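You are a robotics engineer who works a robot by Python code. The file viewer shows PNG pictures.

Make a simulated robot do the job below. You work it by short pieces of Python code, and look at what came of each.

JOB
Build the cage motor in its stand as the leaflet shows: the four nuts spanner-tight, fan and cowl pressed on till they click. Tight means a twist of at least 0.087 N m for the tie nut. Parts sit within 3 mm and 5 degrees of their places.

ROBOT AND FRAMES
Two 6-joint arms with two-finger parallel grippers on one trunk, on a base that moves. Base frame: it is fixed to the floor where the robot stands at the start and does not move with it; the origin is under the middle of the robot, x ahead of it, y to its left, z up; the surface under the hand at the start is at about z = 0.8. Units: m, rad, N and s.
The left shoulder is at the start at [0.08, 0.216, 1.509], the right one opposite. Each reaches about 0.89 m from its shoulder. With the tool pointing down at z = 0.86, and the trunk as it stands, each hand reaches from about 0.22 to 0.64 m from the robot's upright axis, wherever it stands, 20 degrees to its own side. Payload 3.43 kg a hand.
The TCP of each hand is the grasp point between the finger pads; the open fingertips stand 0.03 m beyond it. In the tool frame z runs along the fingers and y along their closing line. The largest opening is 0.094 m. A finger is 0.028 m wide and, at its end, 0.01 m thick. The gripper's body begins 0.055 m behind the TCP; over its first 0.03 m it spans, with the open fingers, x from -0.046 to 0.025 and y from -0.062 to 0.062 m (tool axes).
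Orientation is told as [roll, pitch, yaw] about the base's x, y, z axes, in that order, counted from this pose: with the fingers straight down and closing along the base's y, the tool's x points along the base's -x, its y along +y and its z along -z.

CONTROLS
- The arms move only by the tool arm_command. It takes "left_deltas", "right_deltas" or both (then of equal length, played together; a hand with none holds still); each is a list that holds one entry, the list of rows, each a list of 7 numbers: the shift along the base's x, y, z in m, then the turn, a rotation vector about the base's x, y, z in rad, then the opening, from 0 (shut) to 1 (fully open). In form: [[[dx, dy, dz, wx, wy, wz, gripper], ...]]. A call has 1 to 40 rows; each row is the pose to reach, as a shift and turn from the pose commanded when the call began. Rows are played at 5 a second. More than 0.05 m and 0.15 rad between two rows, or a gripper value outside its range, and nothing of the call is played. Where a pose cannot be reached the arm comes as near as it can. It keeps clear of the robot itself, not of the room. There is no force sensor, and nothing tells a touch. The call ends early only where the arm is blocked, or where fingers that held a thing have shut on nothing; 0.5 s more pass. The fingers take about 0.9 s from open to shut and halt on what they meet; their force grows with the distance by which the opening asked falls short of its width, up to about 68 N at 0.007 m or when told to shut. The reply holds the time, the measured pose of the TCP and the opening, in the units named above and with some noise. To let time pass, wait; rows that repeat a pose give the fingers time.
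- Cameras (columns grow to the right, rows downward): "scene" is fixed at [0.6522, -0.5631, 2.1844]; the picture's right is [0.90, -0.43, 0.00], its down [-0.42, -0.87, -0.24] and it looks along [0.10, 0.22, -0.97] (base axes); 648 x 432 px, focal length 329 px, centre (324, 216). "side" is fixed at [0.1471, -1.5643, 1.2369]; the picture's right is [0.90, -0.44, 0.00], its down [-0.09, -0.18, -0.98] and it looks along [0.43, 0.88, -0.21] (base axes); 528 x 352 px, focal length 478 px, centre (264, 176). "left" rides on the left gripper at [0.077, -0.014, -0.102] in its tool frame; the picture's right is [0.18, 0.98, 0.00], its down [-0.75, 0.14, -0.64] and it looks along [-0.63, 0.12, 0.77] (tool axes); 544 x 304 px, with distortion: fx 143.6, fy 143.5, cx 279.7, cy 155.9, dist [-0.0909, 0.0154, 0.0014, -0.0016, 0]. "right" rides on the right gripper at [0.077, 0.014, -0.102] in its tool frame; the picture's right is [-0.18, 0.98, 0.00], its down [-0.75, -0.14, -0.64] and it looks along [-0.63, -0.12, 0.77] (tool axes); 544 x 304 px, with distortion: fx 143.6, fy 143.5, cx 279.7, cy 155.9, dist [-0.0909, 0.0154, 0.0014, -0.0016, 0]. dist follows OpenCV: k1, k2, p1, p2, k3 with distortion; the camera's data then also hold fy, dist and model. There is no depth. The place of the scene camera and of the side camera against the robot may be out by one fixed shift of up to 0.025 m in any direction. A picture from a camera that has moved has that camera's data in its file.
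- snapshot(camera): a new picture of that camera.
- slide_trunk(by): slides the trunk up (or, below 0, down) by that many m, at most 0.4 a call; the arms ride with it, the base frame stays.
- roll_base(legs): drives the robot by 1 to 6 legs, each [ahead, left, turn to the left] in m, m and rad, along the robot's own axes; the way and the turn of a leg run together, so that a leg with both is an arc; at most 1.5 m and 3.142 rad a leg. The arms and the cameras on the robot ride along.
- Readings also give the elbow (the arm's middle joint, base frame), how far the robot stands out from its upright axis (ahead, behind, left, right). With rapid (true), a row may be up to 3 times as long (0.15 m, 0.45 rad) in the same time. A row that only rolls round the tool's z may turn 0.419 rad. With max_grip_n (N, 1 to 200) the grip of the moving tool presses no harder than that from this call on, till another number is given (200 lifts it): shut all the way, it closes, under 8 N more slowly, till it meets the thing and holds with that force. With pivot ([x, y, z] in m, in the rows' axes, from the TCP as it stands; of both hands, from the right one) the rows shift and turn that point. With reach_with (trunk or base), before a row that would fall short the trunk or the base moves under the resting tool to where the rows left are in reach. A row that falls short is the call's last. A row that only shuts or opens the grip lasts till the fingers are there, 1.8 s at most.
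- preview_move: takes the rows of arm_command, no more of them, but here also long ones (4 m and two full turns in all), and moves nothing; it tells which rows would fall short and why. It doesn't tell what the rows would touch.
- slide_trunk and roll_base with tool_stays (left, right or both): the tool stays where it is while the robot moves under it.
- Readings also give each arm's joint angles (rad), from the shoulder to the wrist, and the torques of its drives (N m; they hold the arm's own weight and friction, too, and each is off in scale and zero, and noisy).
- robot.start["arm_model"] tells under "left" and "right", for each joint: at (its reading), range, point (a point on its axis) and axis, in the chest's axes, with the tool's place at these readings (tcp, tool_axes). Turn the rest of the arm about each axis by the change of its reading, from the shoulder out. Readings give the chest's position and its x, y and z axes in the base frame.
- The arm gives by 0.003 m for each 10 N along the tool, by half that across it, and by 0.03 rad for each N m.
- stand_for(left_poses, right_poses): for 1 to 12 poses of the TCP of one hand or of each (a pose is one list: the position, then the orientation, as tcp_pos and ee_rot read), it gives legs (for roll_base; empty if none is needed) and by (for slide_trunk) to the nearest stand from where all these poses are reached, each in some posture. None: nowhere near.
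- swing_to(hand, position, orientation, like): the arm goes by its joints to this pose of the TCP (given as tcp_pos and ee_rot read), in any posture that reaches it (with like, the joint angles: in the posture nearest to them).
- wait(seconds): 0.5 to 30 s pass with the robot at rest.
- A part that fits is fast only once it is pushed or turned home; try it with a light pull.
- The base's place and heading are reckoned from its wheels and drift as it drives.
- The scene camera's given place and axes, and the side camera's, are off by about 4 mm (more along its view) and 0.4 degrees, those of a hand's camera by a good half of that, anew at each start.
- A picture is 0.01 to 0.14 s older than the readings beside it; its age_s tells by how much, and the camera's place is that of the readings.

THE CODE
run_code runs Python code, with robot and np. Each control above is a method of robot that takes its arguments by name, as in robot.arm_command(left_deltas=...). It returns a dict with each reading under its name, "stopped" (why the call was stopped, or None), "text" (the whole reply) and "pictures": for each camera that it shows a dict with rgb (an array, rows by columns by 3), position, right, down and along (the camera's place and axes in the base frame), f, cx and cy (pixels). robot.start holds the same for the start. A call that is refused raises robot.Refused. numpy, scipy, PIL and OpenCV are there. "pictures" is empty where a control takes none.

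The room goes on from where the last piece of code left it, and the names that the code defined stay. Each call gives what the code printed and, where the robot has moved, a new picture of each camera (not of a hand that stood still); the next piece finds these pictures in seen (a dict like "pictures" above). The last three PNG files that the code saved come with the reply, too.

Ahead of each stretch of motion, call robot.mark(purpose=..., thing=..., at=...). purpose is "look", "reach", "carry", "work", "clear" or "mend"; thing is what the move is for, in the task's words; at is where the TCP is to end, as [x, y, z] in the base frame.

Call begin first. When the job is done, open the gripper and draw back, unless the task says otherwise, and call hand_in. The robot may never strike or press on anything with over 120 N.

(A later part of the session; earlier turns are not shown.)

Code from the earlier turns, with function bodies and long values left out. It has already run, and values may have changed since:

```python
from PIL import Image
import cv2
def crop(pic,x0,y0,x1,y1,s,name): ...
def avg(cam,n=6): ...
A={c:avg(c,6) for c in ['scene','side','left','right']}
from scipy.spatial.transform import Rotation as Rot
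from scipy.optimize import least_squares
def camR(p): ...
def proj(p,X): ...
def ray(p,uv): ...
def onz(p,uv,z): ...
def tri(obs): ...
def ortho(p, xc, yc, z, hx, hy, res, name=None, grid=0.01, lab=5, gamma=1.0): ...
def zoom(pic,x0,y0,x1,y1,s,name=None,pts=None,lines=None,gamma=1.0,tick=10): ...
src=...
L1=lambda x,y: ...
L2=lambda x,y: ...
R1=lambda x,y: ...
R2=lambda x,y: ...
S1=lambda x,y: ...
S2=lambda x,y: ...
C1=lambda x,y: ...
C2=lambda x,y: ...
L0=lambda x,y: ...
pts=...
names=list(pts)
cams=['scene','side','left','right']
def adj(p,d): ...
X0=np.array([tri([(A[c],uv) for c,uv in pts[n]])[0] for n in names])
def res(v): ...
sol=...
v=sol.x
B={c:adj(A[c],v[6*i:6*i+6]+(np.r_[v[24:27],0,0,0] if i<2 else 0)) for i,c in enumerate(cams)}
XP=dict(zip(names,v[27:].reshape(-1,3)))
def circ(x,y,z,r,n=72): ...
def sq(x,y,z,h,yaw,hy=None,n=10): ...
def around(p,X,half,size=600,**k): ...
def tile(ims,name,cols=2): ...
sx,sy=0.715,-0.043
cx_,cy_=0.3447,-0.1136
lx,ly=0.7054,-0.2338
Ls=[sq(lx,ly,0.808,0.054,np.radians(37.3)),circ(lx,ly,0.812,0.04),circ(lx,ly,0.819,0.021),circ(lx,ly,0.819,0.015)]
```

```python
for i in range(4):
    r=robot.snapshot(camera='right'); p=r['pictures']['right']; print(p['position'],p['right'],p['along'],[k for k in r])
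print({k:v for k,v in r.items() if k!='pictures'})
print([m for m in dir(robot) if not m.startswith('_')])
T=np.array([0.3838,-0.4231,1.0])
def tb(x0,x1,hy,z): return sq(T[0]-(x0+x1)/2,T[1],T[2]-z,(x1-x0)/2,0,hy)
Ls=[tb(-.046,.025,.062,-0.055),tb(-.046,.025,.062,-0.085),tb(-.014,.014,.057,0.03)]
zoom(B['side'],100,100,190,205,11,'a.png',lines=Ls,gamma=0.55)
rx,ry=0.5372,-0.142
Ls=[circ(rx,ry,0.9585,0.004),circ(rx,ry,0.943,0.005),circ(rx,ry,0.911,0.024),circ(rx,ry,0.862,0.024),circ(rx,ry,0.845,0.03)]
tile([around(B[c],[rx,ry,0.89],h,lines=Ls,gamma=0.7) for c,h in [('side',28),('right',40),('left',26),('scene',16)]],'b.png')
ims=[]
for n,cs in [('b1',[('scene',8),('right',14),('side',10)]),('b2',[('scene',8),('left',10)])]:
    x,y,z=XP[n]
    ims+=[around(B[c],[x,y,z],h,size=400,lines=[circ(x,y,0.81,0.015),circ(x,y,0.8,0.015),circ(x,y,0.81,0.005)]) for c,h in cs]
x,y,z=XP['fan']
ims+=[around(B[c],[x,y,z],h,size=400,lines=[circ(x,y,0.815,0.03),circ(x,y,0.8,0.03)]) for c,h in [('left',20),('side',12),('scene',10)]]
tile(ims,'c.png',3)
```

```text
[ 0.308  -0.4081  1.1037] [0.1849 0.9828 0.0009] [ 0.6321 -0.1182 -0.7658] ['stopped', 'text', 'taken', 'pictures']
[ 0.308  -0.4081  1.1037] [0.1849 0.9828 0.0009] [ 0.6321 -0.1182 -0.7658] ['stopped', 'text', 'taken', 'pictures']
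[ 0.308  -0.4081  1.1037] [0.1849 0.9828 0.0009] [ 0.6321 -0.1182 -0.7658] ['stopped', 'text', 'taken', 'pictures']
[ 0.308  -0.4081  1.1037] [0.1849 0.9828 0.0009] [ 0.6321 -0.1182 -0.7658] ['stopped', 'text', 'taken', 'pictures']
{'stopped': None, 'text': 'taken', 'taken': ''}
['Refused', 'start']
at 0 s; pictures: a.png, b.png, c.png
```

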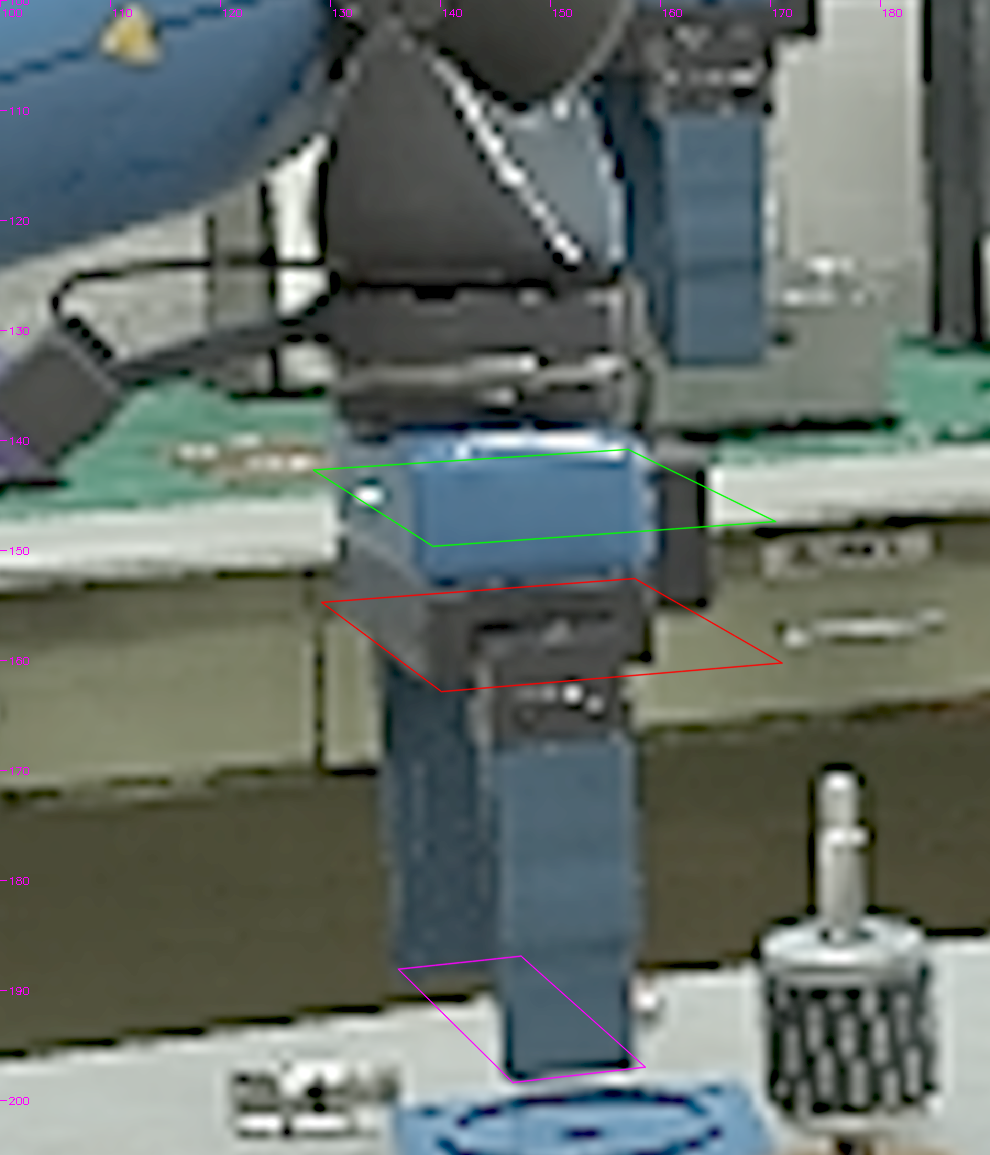

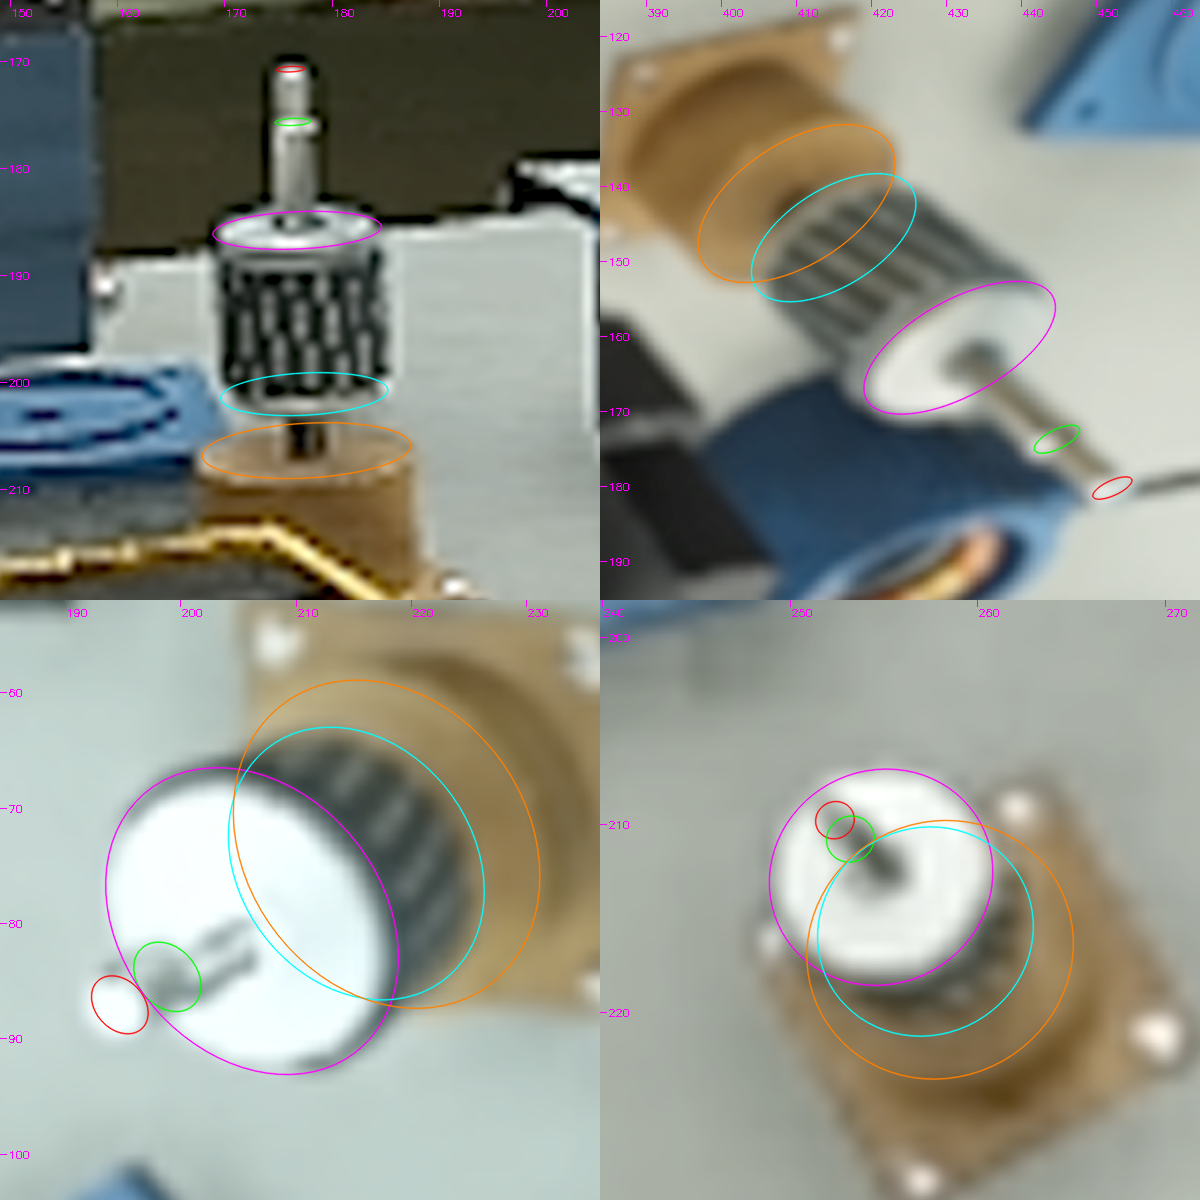

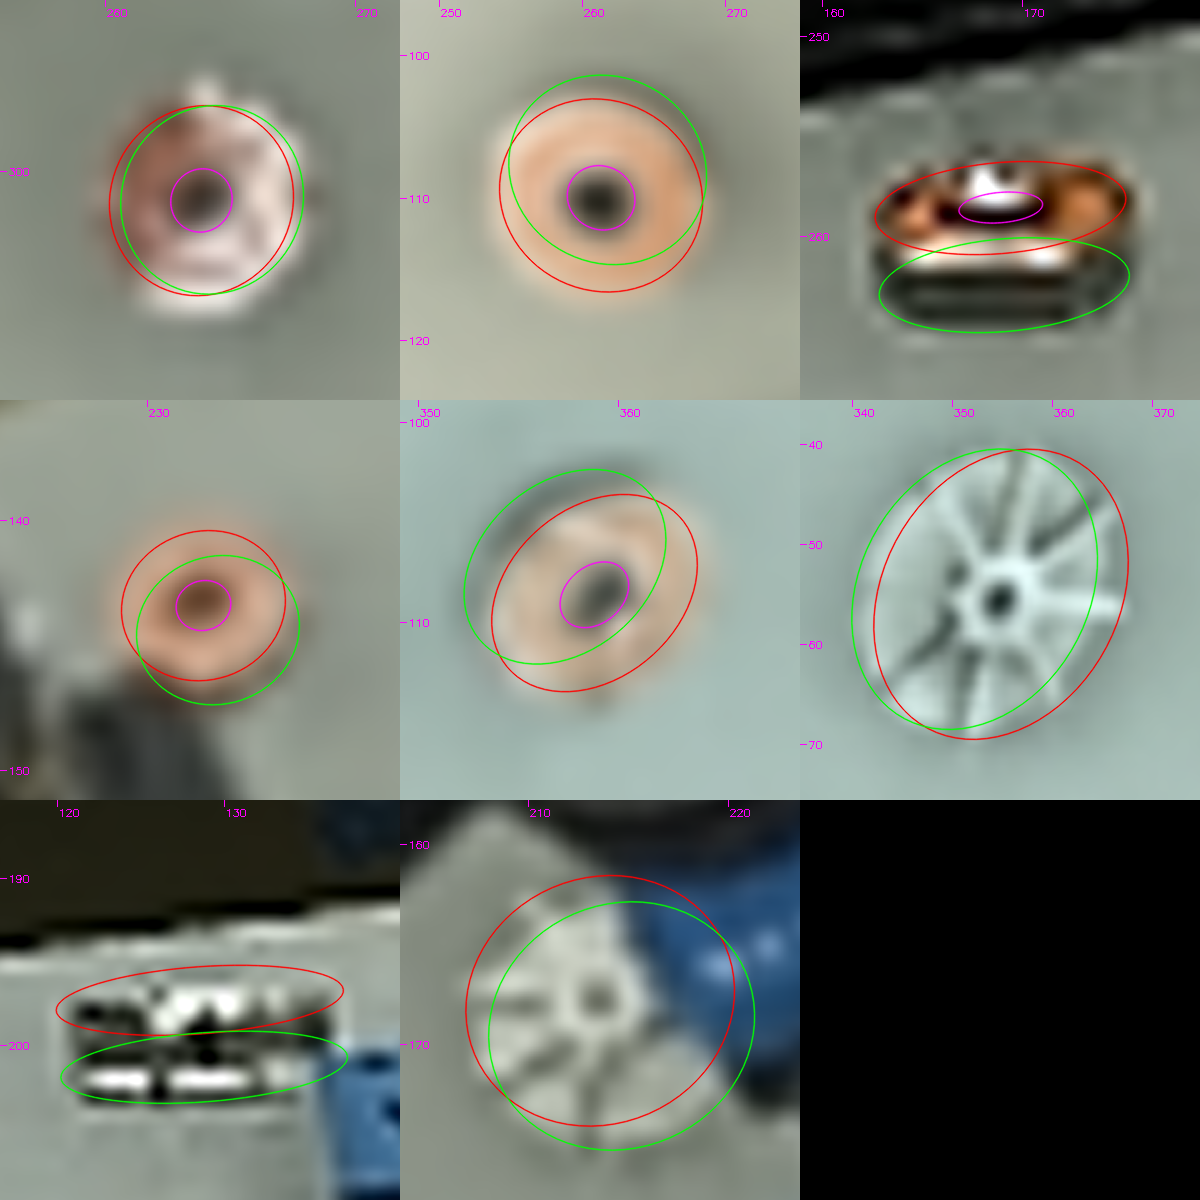

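```python
R0=np.diag([-1.,1,-1])
def Rtool(rpy): return Rot.from_euler('xyz',rpy).as_matrix()@R0
def rpy_of(R): return Rot.from_matrix(R@R0.T).as_euler('xyz')
def Rz(a): return Rot.from_rotvec([0,0,a]).as_matrix()
S=robot.start
def fingerlines(p,R,op):
    Ls=[]
    for s in (1,-1):
        y=s*op/2
        Ls.append([[0.014,y,-0.04],[0.014,y,0],[0.014,y,0.03],[-0.014,y,0.03],[-0.014,y,0],[-0.014,y,-0.04]])
        Ls.append([[0.014,y,0.03],[0.014,y+s*0.01,0.03]])
    Ls.append([[0.025,y,-0.055] for y in np.linspace(-.05,.05,9)])
    return [np.array(L)@R.T+p for L in Ls]
ims=[]
for h in ('left','right'):
    ims.append(zoom(A[h],160,90,400,200,6,lines=fingerlines(np.array(S[h+'_tcp_pos']),Rtool(S[h+'_ee_rot']),0.094),gamma=0.6))
tile(ims,'a.png',1)
AM=S['arm_model']
def fk(h,q):
    m=AM[h]; R=np.eye(3); t=np.zeros(3); pts_=[]
    for i in range(7):
        ax=np.array(m['axis'][i]); p=np.array(m['point'][i]); pts_.append(R@p+t)
        if np.linalg.norm(ax)<.5: continue
        Ri=Rot.from_rotvec(ax/np.linalg.norm(ax)*(q[i]-m['at'][i])).as_matrix()
        t=R@(p-Ri@p)+t; R=R@Ri
    return R@np.array(m['tcp'])+t, R@np.array(m['tool_axes']).T, np.array(pts_)
def ik(h,p,R,chest,q0=None):
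    m=AM[h]; q0=np.array(m['at'] if q0 is None else q0,float); idx=[0,1,3,4,5,6]
    def f(v):
        q=q0.copy(); q[idx]=v; a,b,_=fk(h,q)
        return np.r_[a+chest-p,0.3*Rot.from_matrix(b@R.T).as_rotvec()]
    s=least_squares(f,q0[idx]); q=q0.copy(); q[idx]=s.x
    rg=np.array(m['range']); marg=np.minimum(q-rg[:,0],rg[:,1]-q)[idx].min()
    return q,round(float(np.linalg.norm(s.fun)),4),round(float(marg),3)
for h,p,yaw,ch in [('right',[0.705,-0.234,0.842],37,[0,-0.1,1.27]),('right',[0.705,-0.234,0.842],-53,[0,-0.1,1.27]),('right',[0.705,-0.234,0.96],37,[0,-0.1,1.27]),
    ('right',[0.4425,-0.311,0.89],5,[0,-0.1,1.40]),('left',[0.68,-0.04,0.87],-90,[0,-0.1,1.30]),('left',[0.7175,0.01,0.87],0,[0,-0.1,1.27]),('left',[0.4425,-0.311,1.04],90,[0,-0.1,1.45]),
    ('left',[0.4425,-0.311,1.11],0,[0,-0.1,1.5]),('left',[0.4425,-0.311,0.96],0,[0,-0.1,1.5]),('right',[0.4425,-0.311,1.03],0,[0,-0.1,1.509])]:
    print(h,p,yaw,ch,ik(h,np.array(p),Rtool([0,0,np.radians(yaw)]),np.array(ch)))
```

```text
right [0.705, -0.234, 0.842] 37 [0, -0.1, 1.27] (array([-0.1296,  0.9321,  0.    ,  0.6389,  0.0002, -1.5712, -0.5161]), 0.0, 0.436)
right [0.705, -0.234, 0.842] -53 [0, -0.1, 1.27] (array([-0.1295,  0.9319,  0.    ,  0.6392,  0.0002, -1.5714,  1.0546]), 0.0, 0.436)
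right [0.705, -0.234, 0.96] 37 [0, -0.1, 1.27] (array([-0.1295,  0.9642,  0.    ,  0.9461,  0.0002, -1.9106, -0.5161]), 0.0, 0.097)
right [0.4425, -0.311, 0.89] 5 [0, -0.1, 1.4] (array([-0.0123,  0.0303,  0.    ,  1.8319,  0.0002, -1.8626, -0.0748]), 0.0, 0.145)
left [0.68, -0.04, 0.87] -90 [0, -0.1, 1.3] (array([-0.2538,  0.8709,  0.    ,  0.7528,  0.    , -1.6238, -1.317 ]), 0.0, 0.383)
left [0.7175, 0.01, 0.87] 0 [0, -0.1, 1.27] (array([-0.1644,  1.026 ,  0.    ,  0.538 , -0.    , -1.5642,  0.1644]), 0.0, 0.443)
left [0.4425, -0.311, 1.04] 90 [0, -0.1, 1.45] (array([-0.8663,  0.6422,  0.    ,  1.2422,  0.0001, -1.8845,  2.4372]), 0.0, 0.123)
left [0.4425, -0.311, 1.11] 0 [0, -0.1, 1.5] (array([-0.8664,  0.656 ,  0.    ,  1.2815,  0.0001, -1.9376,  0.8664]), 0.0, 0.069)
left [0.4425, -0.311, 0.96] 0 [0, -0.1, 1.5] (array([-0.8664,  0.6461,  0.    ,  0.8258,  0.0001, -1.472 ,  0.8664]), 0.0, 0.535)
right [0.4425, -0.311, 1.03] 0 [0, -0.1, 1.509] (array([-0.0123,  0.0493,  0.    ,  1.9093,  0.0002, -1.9589,  0.0125]), 0.0, 0.048)
at 0 s; pictures: a.png
```

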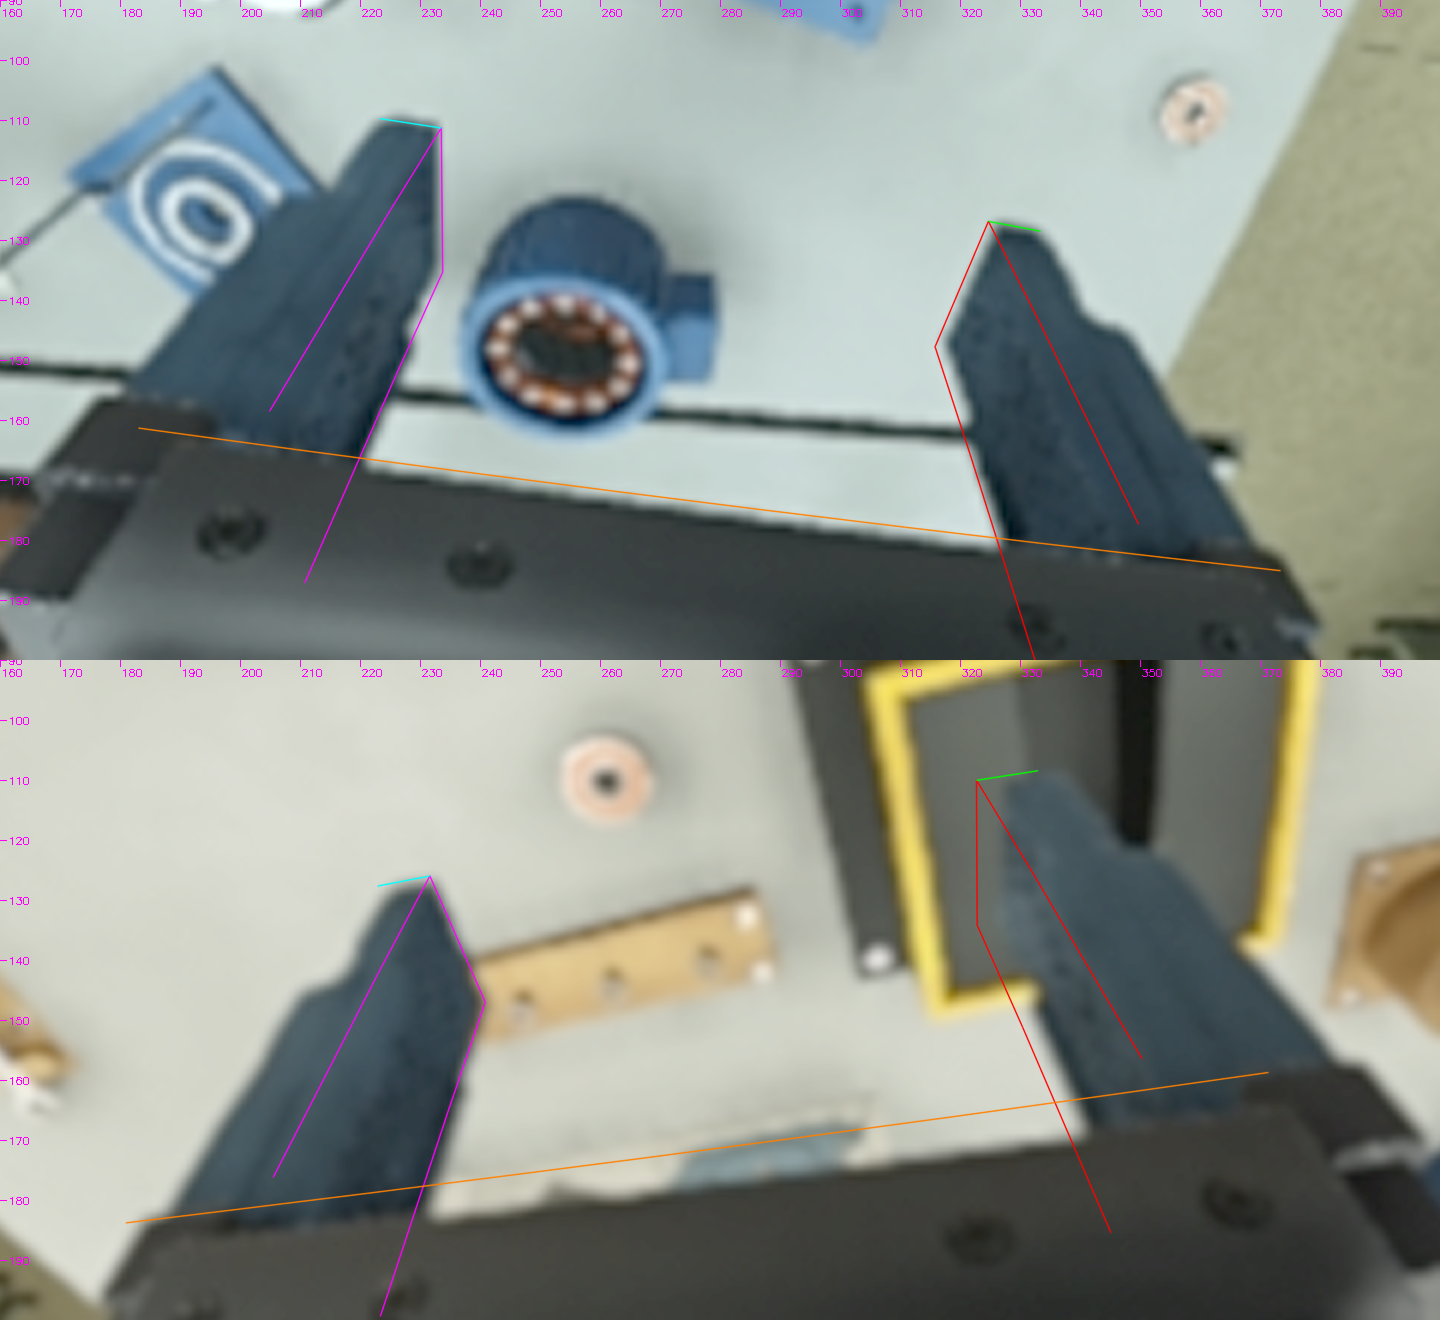

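```python
from scipy.spatial.transform import Slerp
from scipy.ndimage import gaussian_filter1d, map_coordinates
cmd={h:[np.array(S[h+'_tcp_pos']),Rtool([0,0,0]),1.0] for h in ('left','right')}
LOG=[S]
D=np.radians
def Y(deg): return Rtool([0,0,D(deg)])
def show(r,hs=('left','right')):
    if r.get('stopped'): print('STOPPED:',r['stopped'])
    for h in hs:
        print(h,'t=%.1f'%r['t'],'pos',r[h+'_tcp_pos'],'cmd',cmd[h][0],'rot',r[h+'_ee_rot'],'open',r[h+'_opening'],'\n   q',r[h+'_joint angles'],'tau',r[h+'_joint torques'])
    print('chest',r['chest position'],r['trunk travel left (down, up)'])
def path(h,wps,v=0.035,w=0.12,n=None,blend=0.08,start=None):
    """wps: list of (pos,R or None,grip or None); gives eased rows with rounded corners"""
    P_=[np.array((start or cmd[h])[0])]; Rs=[(start or cmd[h])[1]]; G=[(start or cmd[h])[2]]
    for p,R,g in wps:
        P_.append(P_[-1] if p is None else np.array(p,float)); Rs.append(Rs[-1] if R is None else R); G.append(G[-1] if g is None else g)
    L=[max(np.linalg.norm(P_[i+1]-P_[i])/v,Rot.from_matrix(Rs[i+1]@Rs[i].T).magnitude()/w,1e-3) for i in range(len(wps))]
    s=np.r_[0,np.cumsum(L)]; tot=s[-1]
    if n is None: n=max(1,int(np.ceil(tot))+(2 if tot>2 else 0))
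    wt=np.ones(n)
    if n>=5: wt[0]=wt[-1]=0.35; wt[1]=wt[-2]=0.75
    u=np.cumsum(wt)/wt.sum()*tot; u=np.minimum(u,tot)
    ss=np.linspace(0,tot,401); Pd=np.stack([np.interp(ss,s,np.array(P_)[:,k]) for k in range(3)],1)
    if blend and len(wps)>1:
        E=np.concatenate([2*Pd[0]-Pd[:0:-1],Pd,2*Pd[-1]-Pd[-2::-1]]); sig=min(blend*400/2,0.6/tot*400)
        Pd=gaussian_filter1d(E,sig,axis=0)[400:801]
    sl=Slerp(s,Rot.from_matrix(np.array(Rs)))
    return [(np.array([np.interp(x,ss,Pd[:,k]) for k in range(3)]),sl(x).as_matrix(),float(np.interp(x,s,G))) for x in u]
def rows_of(h,poses):
    p0,Ra,_=cmd[h]
    return [[[float(x) for x in np.r_[p-p0,Rot.from_matrix(R@Ra.T).as_rotvec(),np.clip(g,0,1)]] for p,R,g in poses]]
def play(left=None,right=None,quiet=False,preview=False,**kw):
    ps={h:list(x) for h,x in (('left',left),('right',right)) if x}
    n=max(len(x) for x in ps.values())
    for h in ps: ps[h]+=[ps[h][-1]]*(n-len(ps[h]))
    a={h+'_deltas':rows_of(h,ps[h]) for h in ps}
    if preview:
        r=robot.preview_move(**a); print(r['text']); return r
    r=robot.arm_command(**a,**kw)
    for h in ps: cmd[h]=list(ps[h][-1])
    r['cmd']={h:[cmd[h][0].copy(),cmd[h][1].copy(),cmd[h][2]] for h in cmd}
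    LOG.append(r)
    if not quiet or r['stopped']: show(r,list(ps))
    if r['stopped']: print(r['text'])
    return r
def both(wl,wr,**k):
    n=max(len(path('left',wl,**k)),len(path('right',wr,**k)))
    return dict(left=path('left',wl,n=n,**k),right=path('right',wr,n=n,**k))
robot.mark(purpose='reach',thing='lower end shield and stator',at=[0.705,-0.234,0.843])
r=robot.roll_base(legs=[[0,-0.10,0]]); LOG.append(r)
print(r['text']); print({k:(v['position'],v['right']) for k,v in r['pictures'].items()})
```

```text
t: 1.9
left_tcp_pos: [0.5311, -0.1056, 1.097]
left_ee_rot: [0.002, 0.001, -0.002]
left_opening: 0.0942
left_joint angles: [-0.454, 0.475, 0.0, 1.529, 0.0, -2.004, 0.452]
left_joint torques: [1.32, 16.27, -0.49, 6.22, -0.39, 0.12, 0.06]
left_elbow: [0.2572, 0.0307, 1.2021]
right_tcp_pos: [0.3836, -0.5245, 0.9982]
right_ee_rot: [0.002, -0.001, 0.0]
right_opening: 0.094
right_joint angles: [0.599, 0.045, 0.0, 1.819, 0.0, -1.866, -0.599]
right_joint torques: [-0.04, 10.3, 0.57, 9.49, 0.18, -0.28, -0.01]
right_elbow: [0.1232, -0.3463, 1.1483]
trunk travel left (down, up): [-0.84, 0.0]
robot x, y, heading: [-0.0028, -0.0959, -0.003]
stands out: [0.584, 0.332, 0.348, 0.487]
chest position: [-0.0005, -0.1028, 1.5078]
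chest axes: [[1.0, -0.0012, -0.0002], [0.0012, 1.0, 0.0021], [0.0002, -0.0021, 1.0]]
{}
at 2 s; pictures: scene, right, left, side
```

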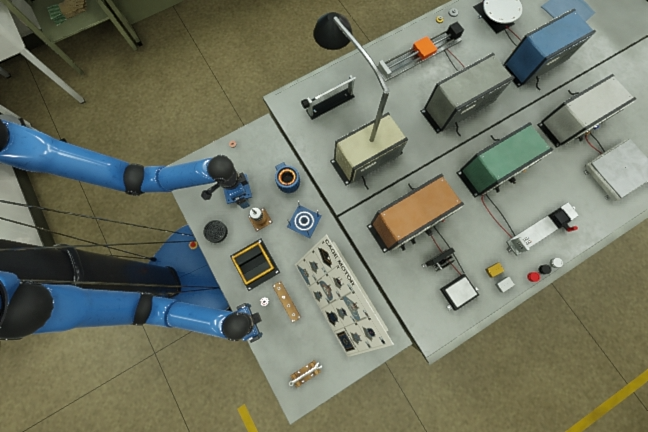

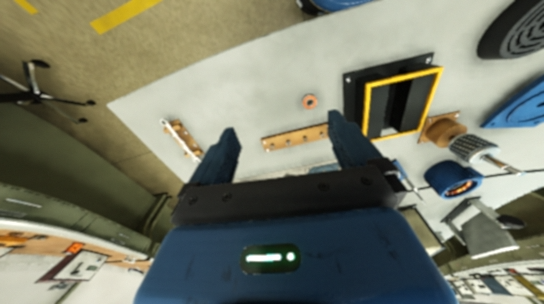

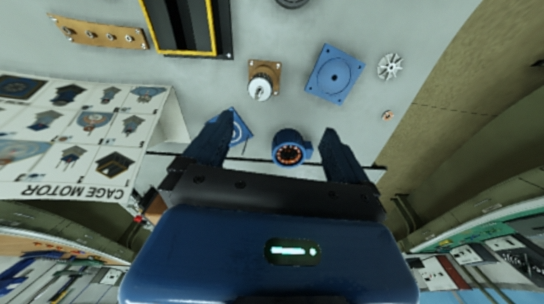

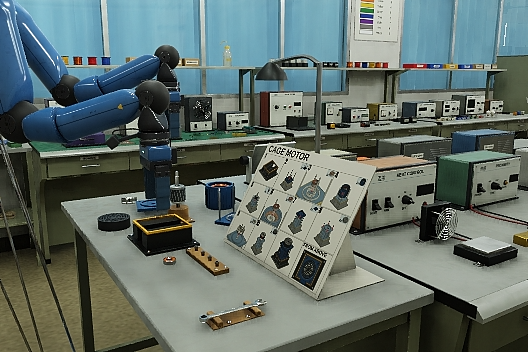

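```python
PICS={}
def grab(tag,cs=('left','right'),n=3):
    for c in cs:
        PICS[tag,c]=avg(c,n); PICS[tag,c]['cam']=c
    return [PICS[tag,c] for c in cs]
for c in cams: PICS['s',c]=A[c]; A[c]['cam']=c
grab('r0',cams,5)
for c in cams: print(c,seen[c]['position'],PICS['r0',c]['position'],PICS['r0',c]['right'],PICS['r0',c]['along'])
# leaflet corners
lc=[tri([(B['side'],src[0]),(B['scene'],(150+707/4-.4,110+497/4-.4))]),tri([(B['side'],src[1]),(B['scene'],(150+976/4-.4,110+938/4-.4))]),
    tri([(B['side'],src[2]),(B['scene'],(150+792/4-.4,110+986/4-.4))]),tri([(B['side'],src[3]),(B['scene'],(150+580/4-.4,110+620/4-.4))])]
print(lc); LC=np.array([x[0] for x in lc])
def leaf(p,name,W=1400,H=900,g=0.75,box=(0,1,0,1)):
    a,b=np.meshgrid(np.linspace(box[0],box[1],W),np.linspace(box[2],box[3],H)); a=a[...,None]; b=b[...,None]
    X=(LC[0]*(1-a)+LC[1]*a)*(1-b)+(LC[3]*(1-a)+LC[2]*a)*b
    u=proj(p,X).astype(np.float32); im=cv2.remap(p['rgb'],u[...,0],u[...,1],cv2.INTER_LANCZOS4)
    Image.fromarray((255*(im/255.)**g).astype(np.uint8)).save(name)
leaf(PICS['r0','left'],'a.png')
```

```text
scene [ 0.6522 -0.5632  2.1844] [ 0.6522 -0.5632  2.1844] [ 0.9016 -0.4327  0.    ] [ 0.1047  0.2182 -0.9703]
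side [ 0.1471 -1.5643  1.2369] [ 0.1471 -1.5643  1.2369] [ 0.8958 -0.4444  0.    ] [ 0.4348  0.8765 -0.2065]
left [ 0.4544 -0.1199  1.2   ] [ 0.4544 -0.1199  1.2   ] [-0.1812  0.9835  0.001 ] [ 0.6314  0.1172 -0.7665]
right [ 0.3068 -0.51    1.103 ] [ 0.3068 -0.51    1.103 ] [0.1872 0.9823 0.0033] [ 0.6303 -0.1175 -0.7675]
[(array([ 0.7442, -0.3675,  1.0584]), [array([ 0.92, -0.01]), array([-0.74, -0.01])]), (array([ 0.7827, -0.7884,  1.0611]), [array([ 1.66, -0.3 ]), array([-1.06, -0.25])]), (array([ 0.6319, -0.8037,  0.8049]), [array([ 0.33, -0.02]), array([-0.17, -0.02])]), (array([ 0.5916, -0.3872,  0.8045]), [array([0.17, 0.01]), array([-0.11,  0.  ])])]
at 2 s; pictures: a.png
```

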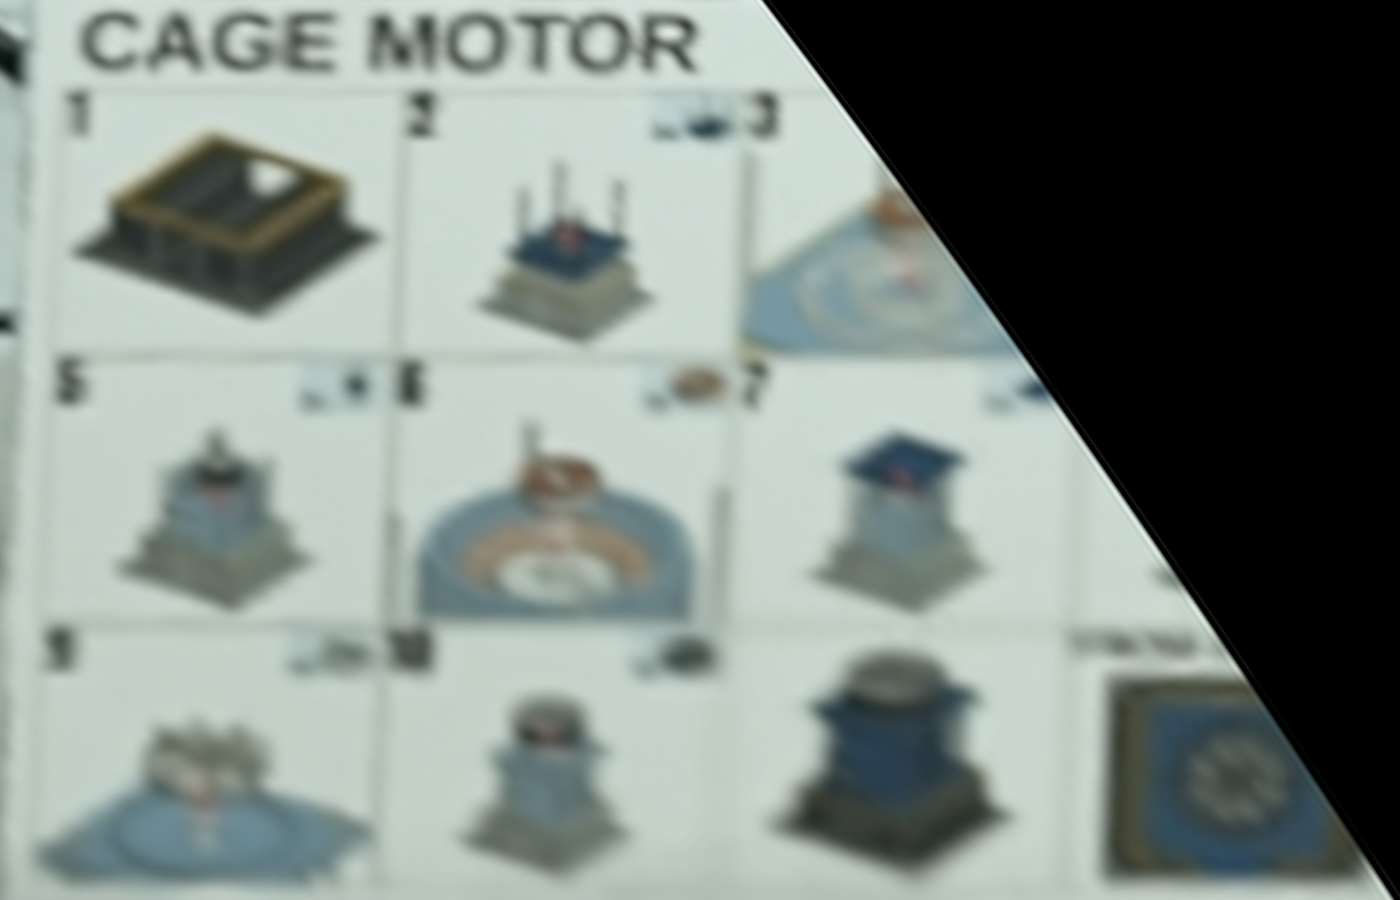

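```python
print('lamp',tri([(B['scene'],(330,30)),(B['side'],(271,71))]))
cmd['left'][0]=np.array([0.5313,-0.1056,1.097]); cmd['right'][0]=np.array([0.3833,-0.5242,0.9995])
m=both([([0.60,-0.075,1.125],Y(-45),None)],[([0.54,-0.385,1.085],Y(20),None)])
play(**m,preview=True)
```

```text
lamp (array([1.0498, 0.2256, 1.2599]), [array([1.43, 0.04]), array([-1.19,  0.  ])])
right hand would fall short: row 8, 9 (row 8: joint 5 at its end (1 is at the shoulder); short by 0.012 m and 0.017 rad; no clear posture reaches the last pose from here; it does with the base 0.0 m ahead and 0.1 to the left; it does with the tool turned by [-0.244, -0.087, 0.0] rad about the base axes; with reach_with the robot looks for a place from which the rows are in reach)
at 2 s; pictures: scene, side
```

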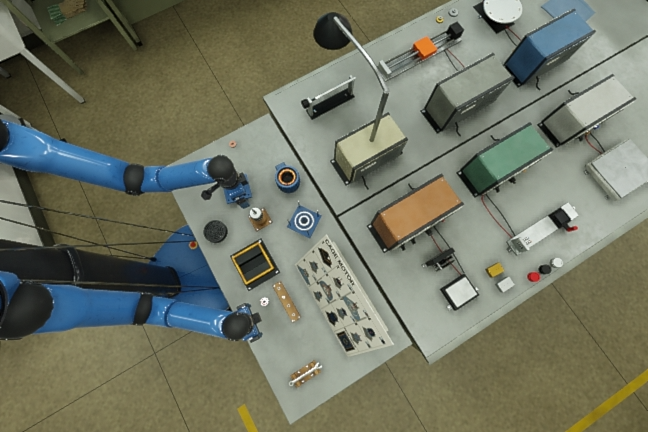

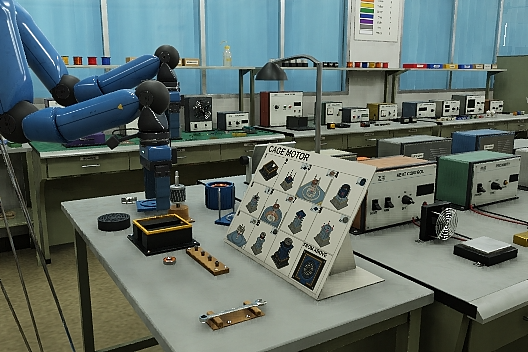

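```python
def chest(): return np.array([0,-0.101,np.mean([r['chest position'][2] for r in LOG[-1:]])])
def check(h,poses,ch=None):
    q=LOG[-1][h+'_joint angles']; out=[]
    for p,R,g in poses:
        q,e,mg=ik(h,p,R,chest() if ch is None else np.array([0,-0.101,ch]),q); out.append((e,mg,q[3]))
    o=np.array(out); print(h,'rows',len(o),'max err',o[:,0].max(),'min margin',o[:,1].min(),'at',o[:,1].argmin(),'min elbow',o[:,2].min().round(2),'last q',q)
    return o[:,0].max()<1e-3 and o[:,1].min()>0
m=both([([0.60,-0.075,1.11],Y(-45),None)],[([0.54,-0.385,1.055],Y(20),None)])
for h in m: check(h,m[h])
r=play(**m)
grab('r1',n=4)
for c in ('left','right'): print(c,r['pictures'][c]['position'],PICS['r1',c]['position'])
leaf(PICS['r1','right'],'a.png')
```

```text
left rows 9 max err 0.0 min margin 0.007 at 0 min elbow 1.3 last q [-0.3497  0.6308  0.      1.3017  0.     -1.9326 -0.4357]
right rows 9 max err 0.0 min margin 0.063 at 6 min elbow 1.6 last q [ 0.1478  0.341   0.      1.6021  0.0001 -1.9434 -0.4968]
left t=4.7 pos [0.6006, -0.0735, 1.1102] cmd [ 0.6   -0.075  1.11 ] rot [0.001, 0.0, -0.789] open 0.0942 
   q [-0.351, 0.632, 0.0, 1.3, 0.0, -1.934, -0.438] tau [1.08, 19.45, -0.17, 5.72, -0.29, 0.15, 0.13]
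right t=4.7 pos [0.5399, -0.3827, 1.0553] cmd [ 0.54  -0.385  1.055] rot [-0.004, 0.0, 0.346] open 0.094 
   q [0.147, 0.339, 0.0, 1.604, -0.003, -1.941, -0.494] tau [0.01, 14.67, 0.33, 9.88, 0.12, -0.18, -0.01]
chest [0.0002, -0.0991, 1.5078] [-0.84, 0.0]
Traceback (most recent call last):
  File "code14", line 13, in <module>
    for c in ('left','right'): print(c,r['pictures'][c]['position'],PICS['r1',c]['position'])
                                       ~~~~~~~~~~~~~^^^
KeyError: 'left'
at 5 s; pictures: scene, right, left, side
```

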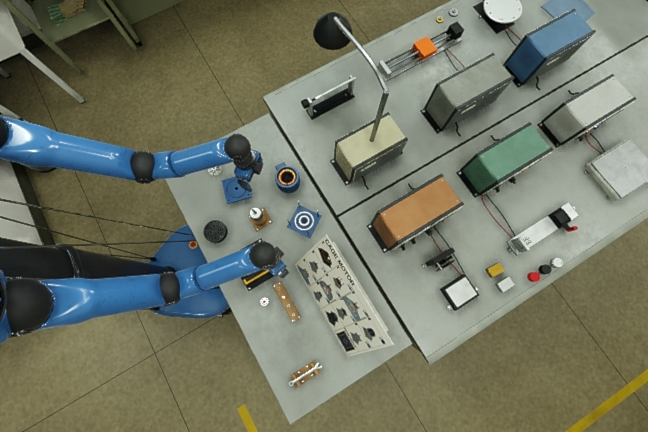

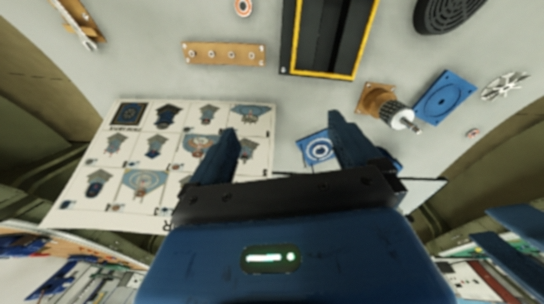

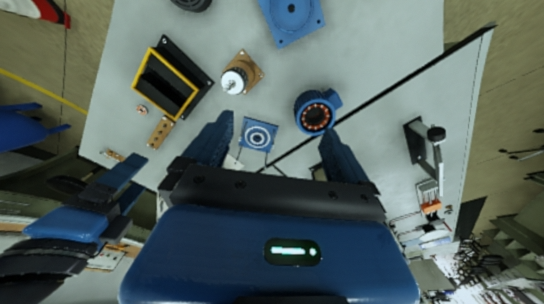

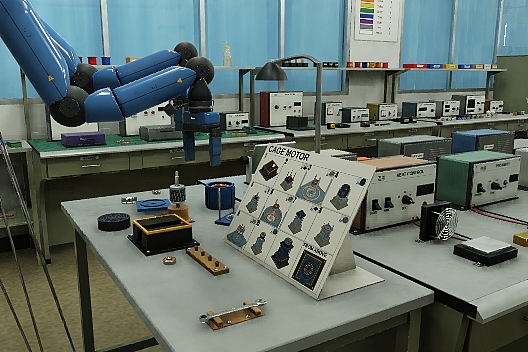

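```python
grab('r1',('scene','side'),n=8)
for c in cams: print(c,seen[c]['position'],PICS['r1',c]['position'])
leaf(PICS['r1','right'],'a.png')
zoom(PICS['r1','side'],110,175,190,225,16,'b.png',gamma=0.75)
zoom(PICS['r1','left'],210,0,360,160,8,'c.png',gamma=0.75)
```

```text
scene [ 0.6522 -0.5632  2.1844] [ 0.6522 -0.5632  2.1844]
side [ 0.1471 -1.5643  1.2369] [ 0.1471 -1.5643  1.2369]
left [ 0.5368 -0.0275  1.213 ] [ 0.5368 -0.0275  1.213 ]
right [ 0.4622 -0.3946  1.1581] [ 0.4622 -0.3946  1.1581]
at 5 s; pictures: a.png, b.png, c.png
```

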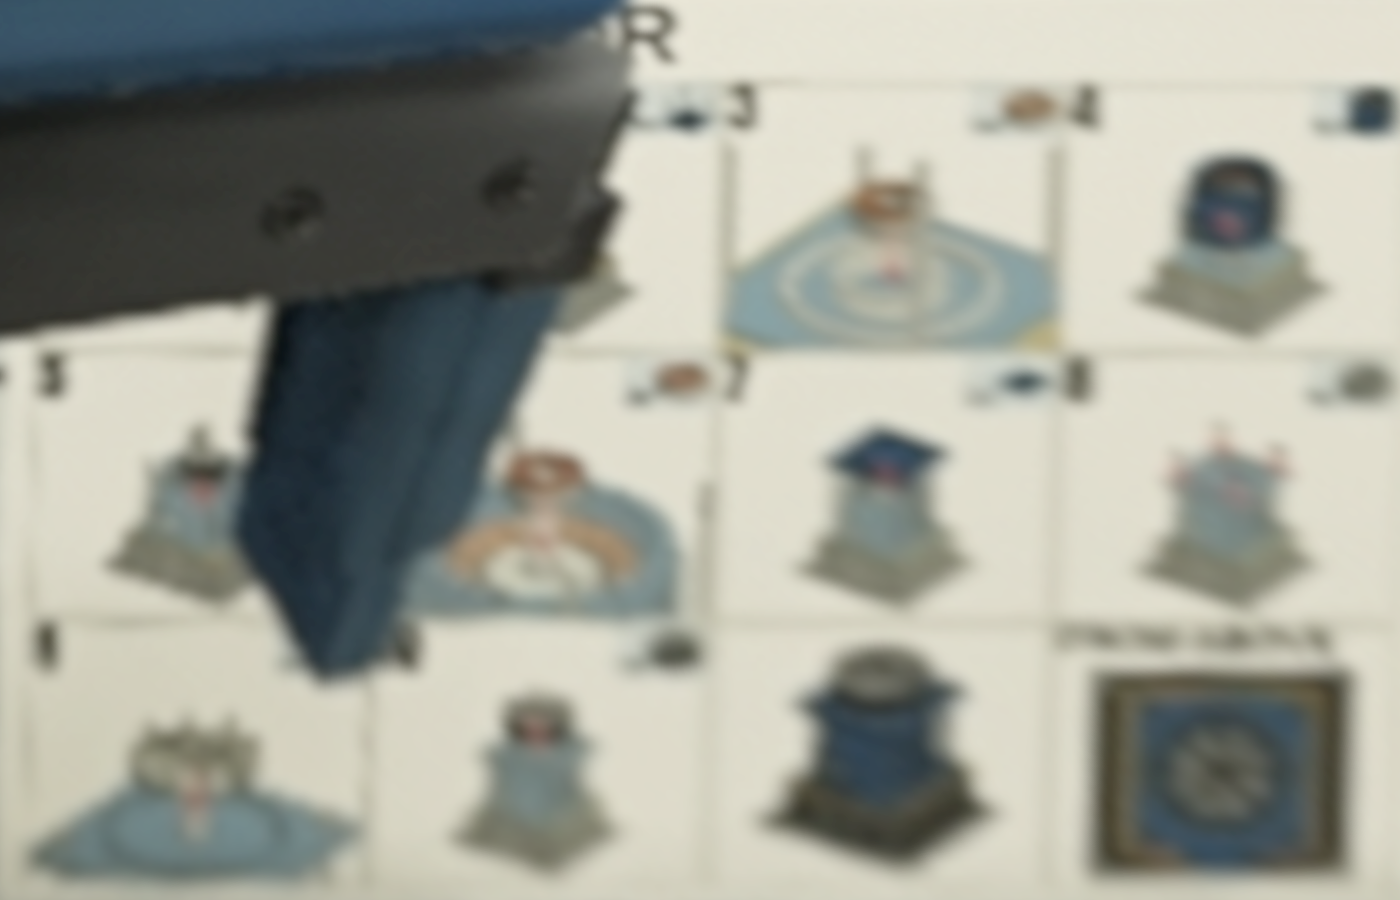

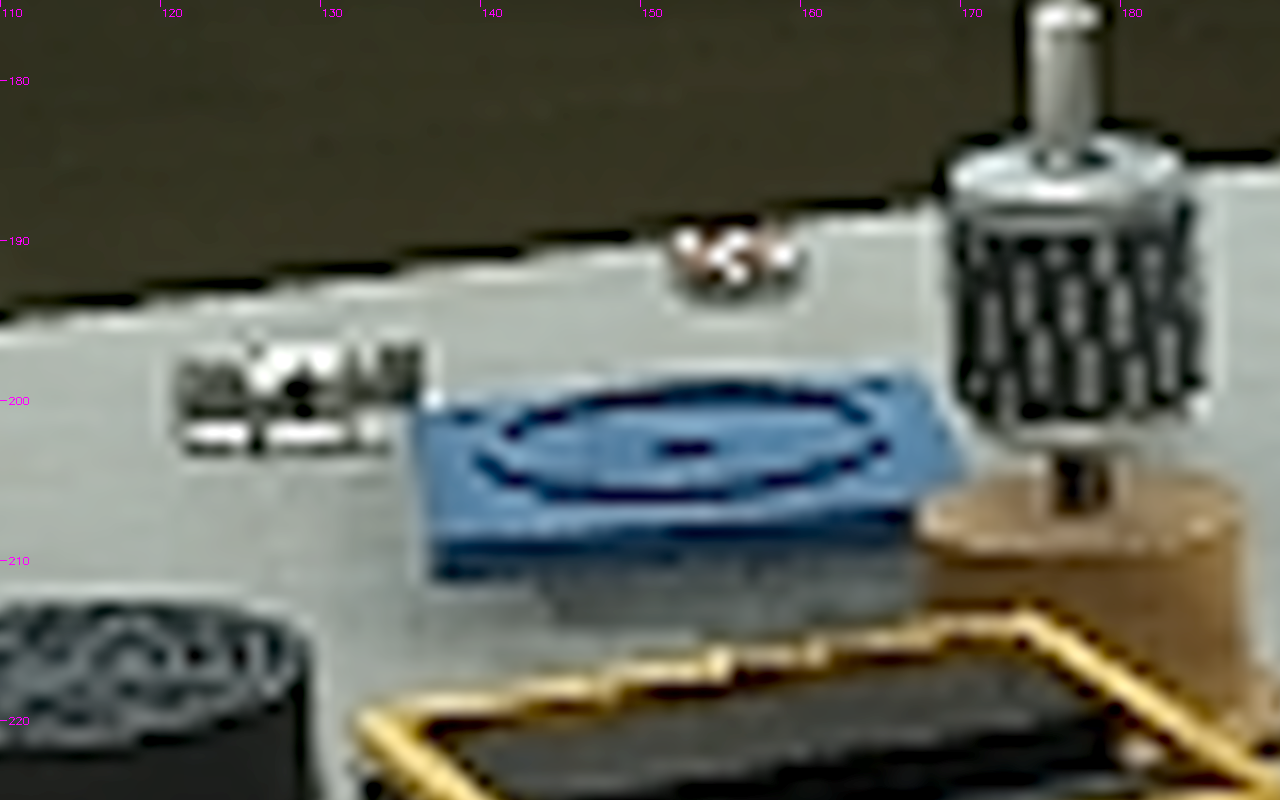

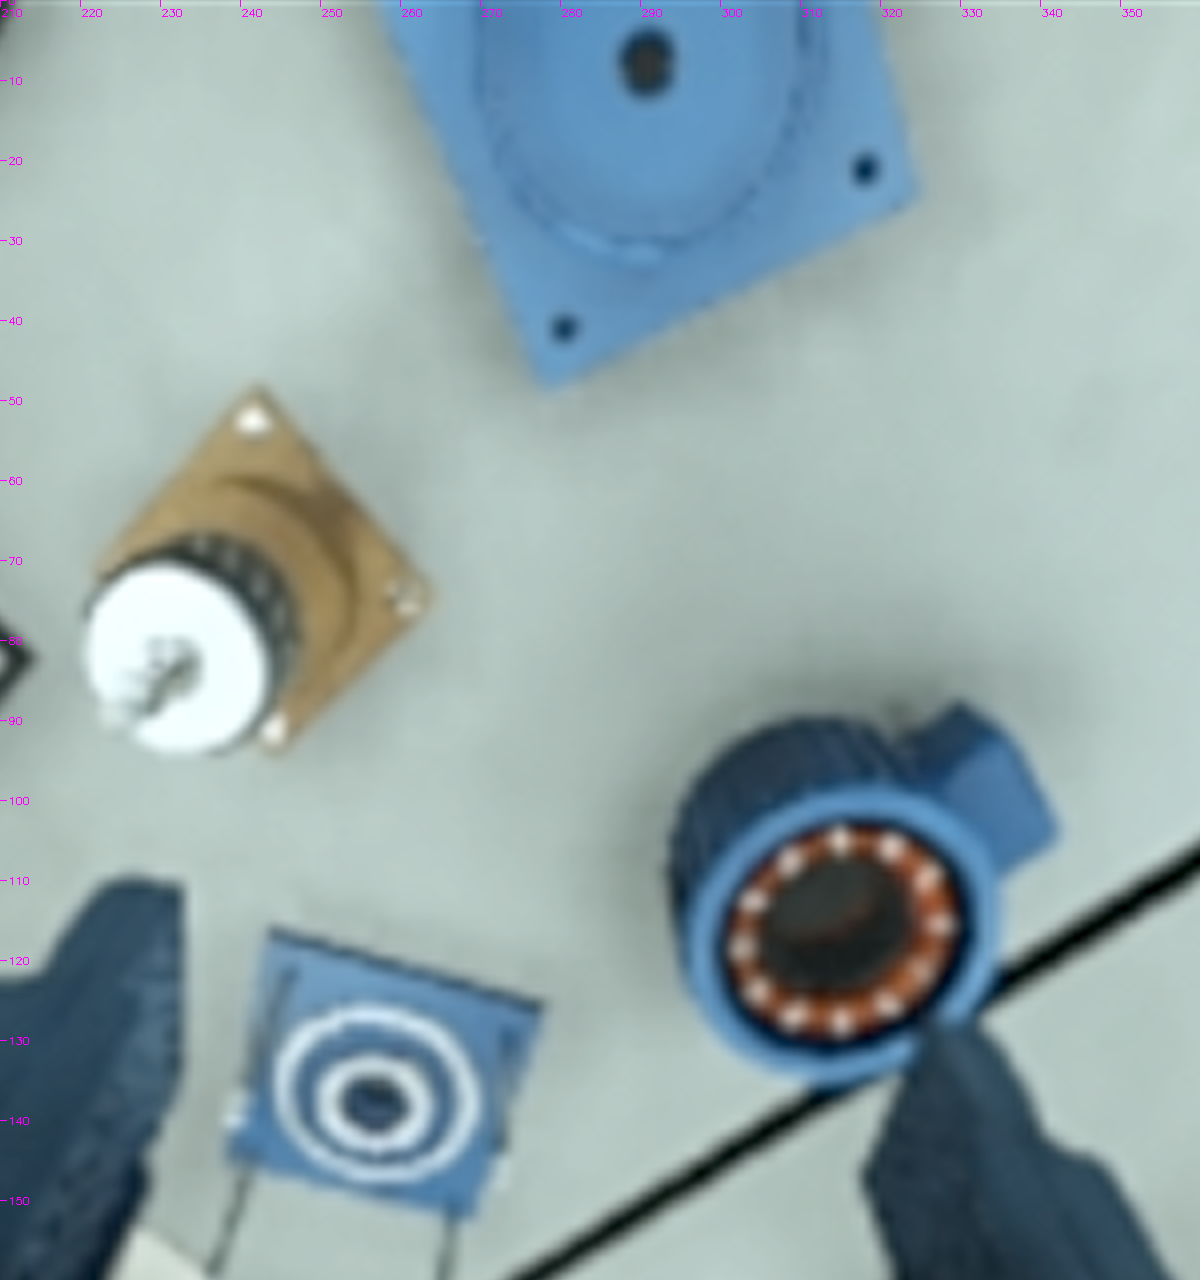

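```python
G=lambda w: w/0.094
m=both([([0.681,-0.042,1.16],Y(-90),G(0.05))],[([0.705,-0.235,1.15],Y(37.3),G(0.056))])
for h in m: check(h,m[h])
r=play(**m)
grab('r2',n=3)
def trunk(by,**k):
    r=robot.slide_trunk(by=by,**k)
    st=k.get('tool_stays')
    for h in cmd:
        if st not in (h,'both'): cmd[h][0]=cmd[h][0]+[0,0,by]
    r['cmd']={h:[cmd[h][0].copy(),cmd[h][1].copy(),cmd[h][2]] for h in cmd}
    LOG.append(r); show(r); return r
r=trunk(-0.22)
_=grab('r3',n=4)
```

```text
left rows 9 max err 0.0 min margin 0.076 at 0 min elbow 0.96 last q [-0.2549  0.8968  0.      0.9602  0.     -1.8572 -1.3158]
right rows 9 max err 0.0 min margin 0.055 at 1 min elbow 0.86 last q [-0.1295  0.9302  0.      0.8625  0.0002 -1.793  -0.5214]
left t=7.3 pos [0.6819, -0.04, 1.1596] cmd [ 0.681 -0.042  1.16 ] rot [0.0, 0.002, -1.57] open 0.049 
   q [-0.257, 0.899, 0.0, 0.953, -0.003, -1.854, -1.312] tau [0.95, 21.53, -0.67, 6.6, -0.38, 0.16, 0.07]
right t=7.3 pos [0.7045, -0.2333, 1.1516] cmd [ 0.705 -0.235  1.15 ] rot [0.003, -0.002, 0.648] open 0.0575 
   q [-0.127, 0.932, 0.0, 0.866, 0.003, -1.796, -0.52] tau [-0.19, 22.6, 0.28, 10.14, 0.12, -0.16, -0.01]
chest [0.0003, -0.099, 1.5078] [-0.84, 0.0]
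left t=10.6 pos [0.6825, -0.0409, 0.9409] cmd [ 0.681 -0.042  0.94 ] rot [0.0, 0.002, -1.57] open 0.049 
   q [-0.257, 0.899, 0.0, 0.956, -0.003, -1.857, -1.311] tau [0.73, 21.2, -0.19, 6.33, -0.33, 0.25, 0.04]
right t=10.6 pos [0.7064, -0.2337, 0.9332] cmd [ 0.705 -0.235  0.93 ] rot [0.003, -0.002, 0.648] open 0.0575 
   q [-0.127, 0.935, 0.0, 0.859, 0.003, -1.794, -0.52] tau [-0.51, 23.14, 0.69, 9.47, 0.06, -0.09, 0.03]
chest [-0.0, -0.0979, 1.2894] [-0.62, 0.22]
at 11 s; pictures: scene, right, left, side
```

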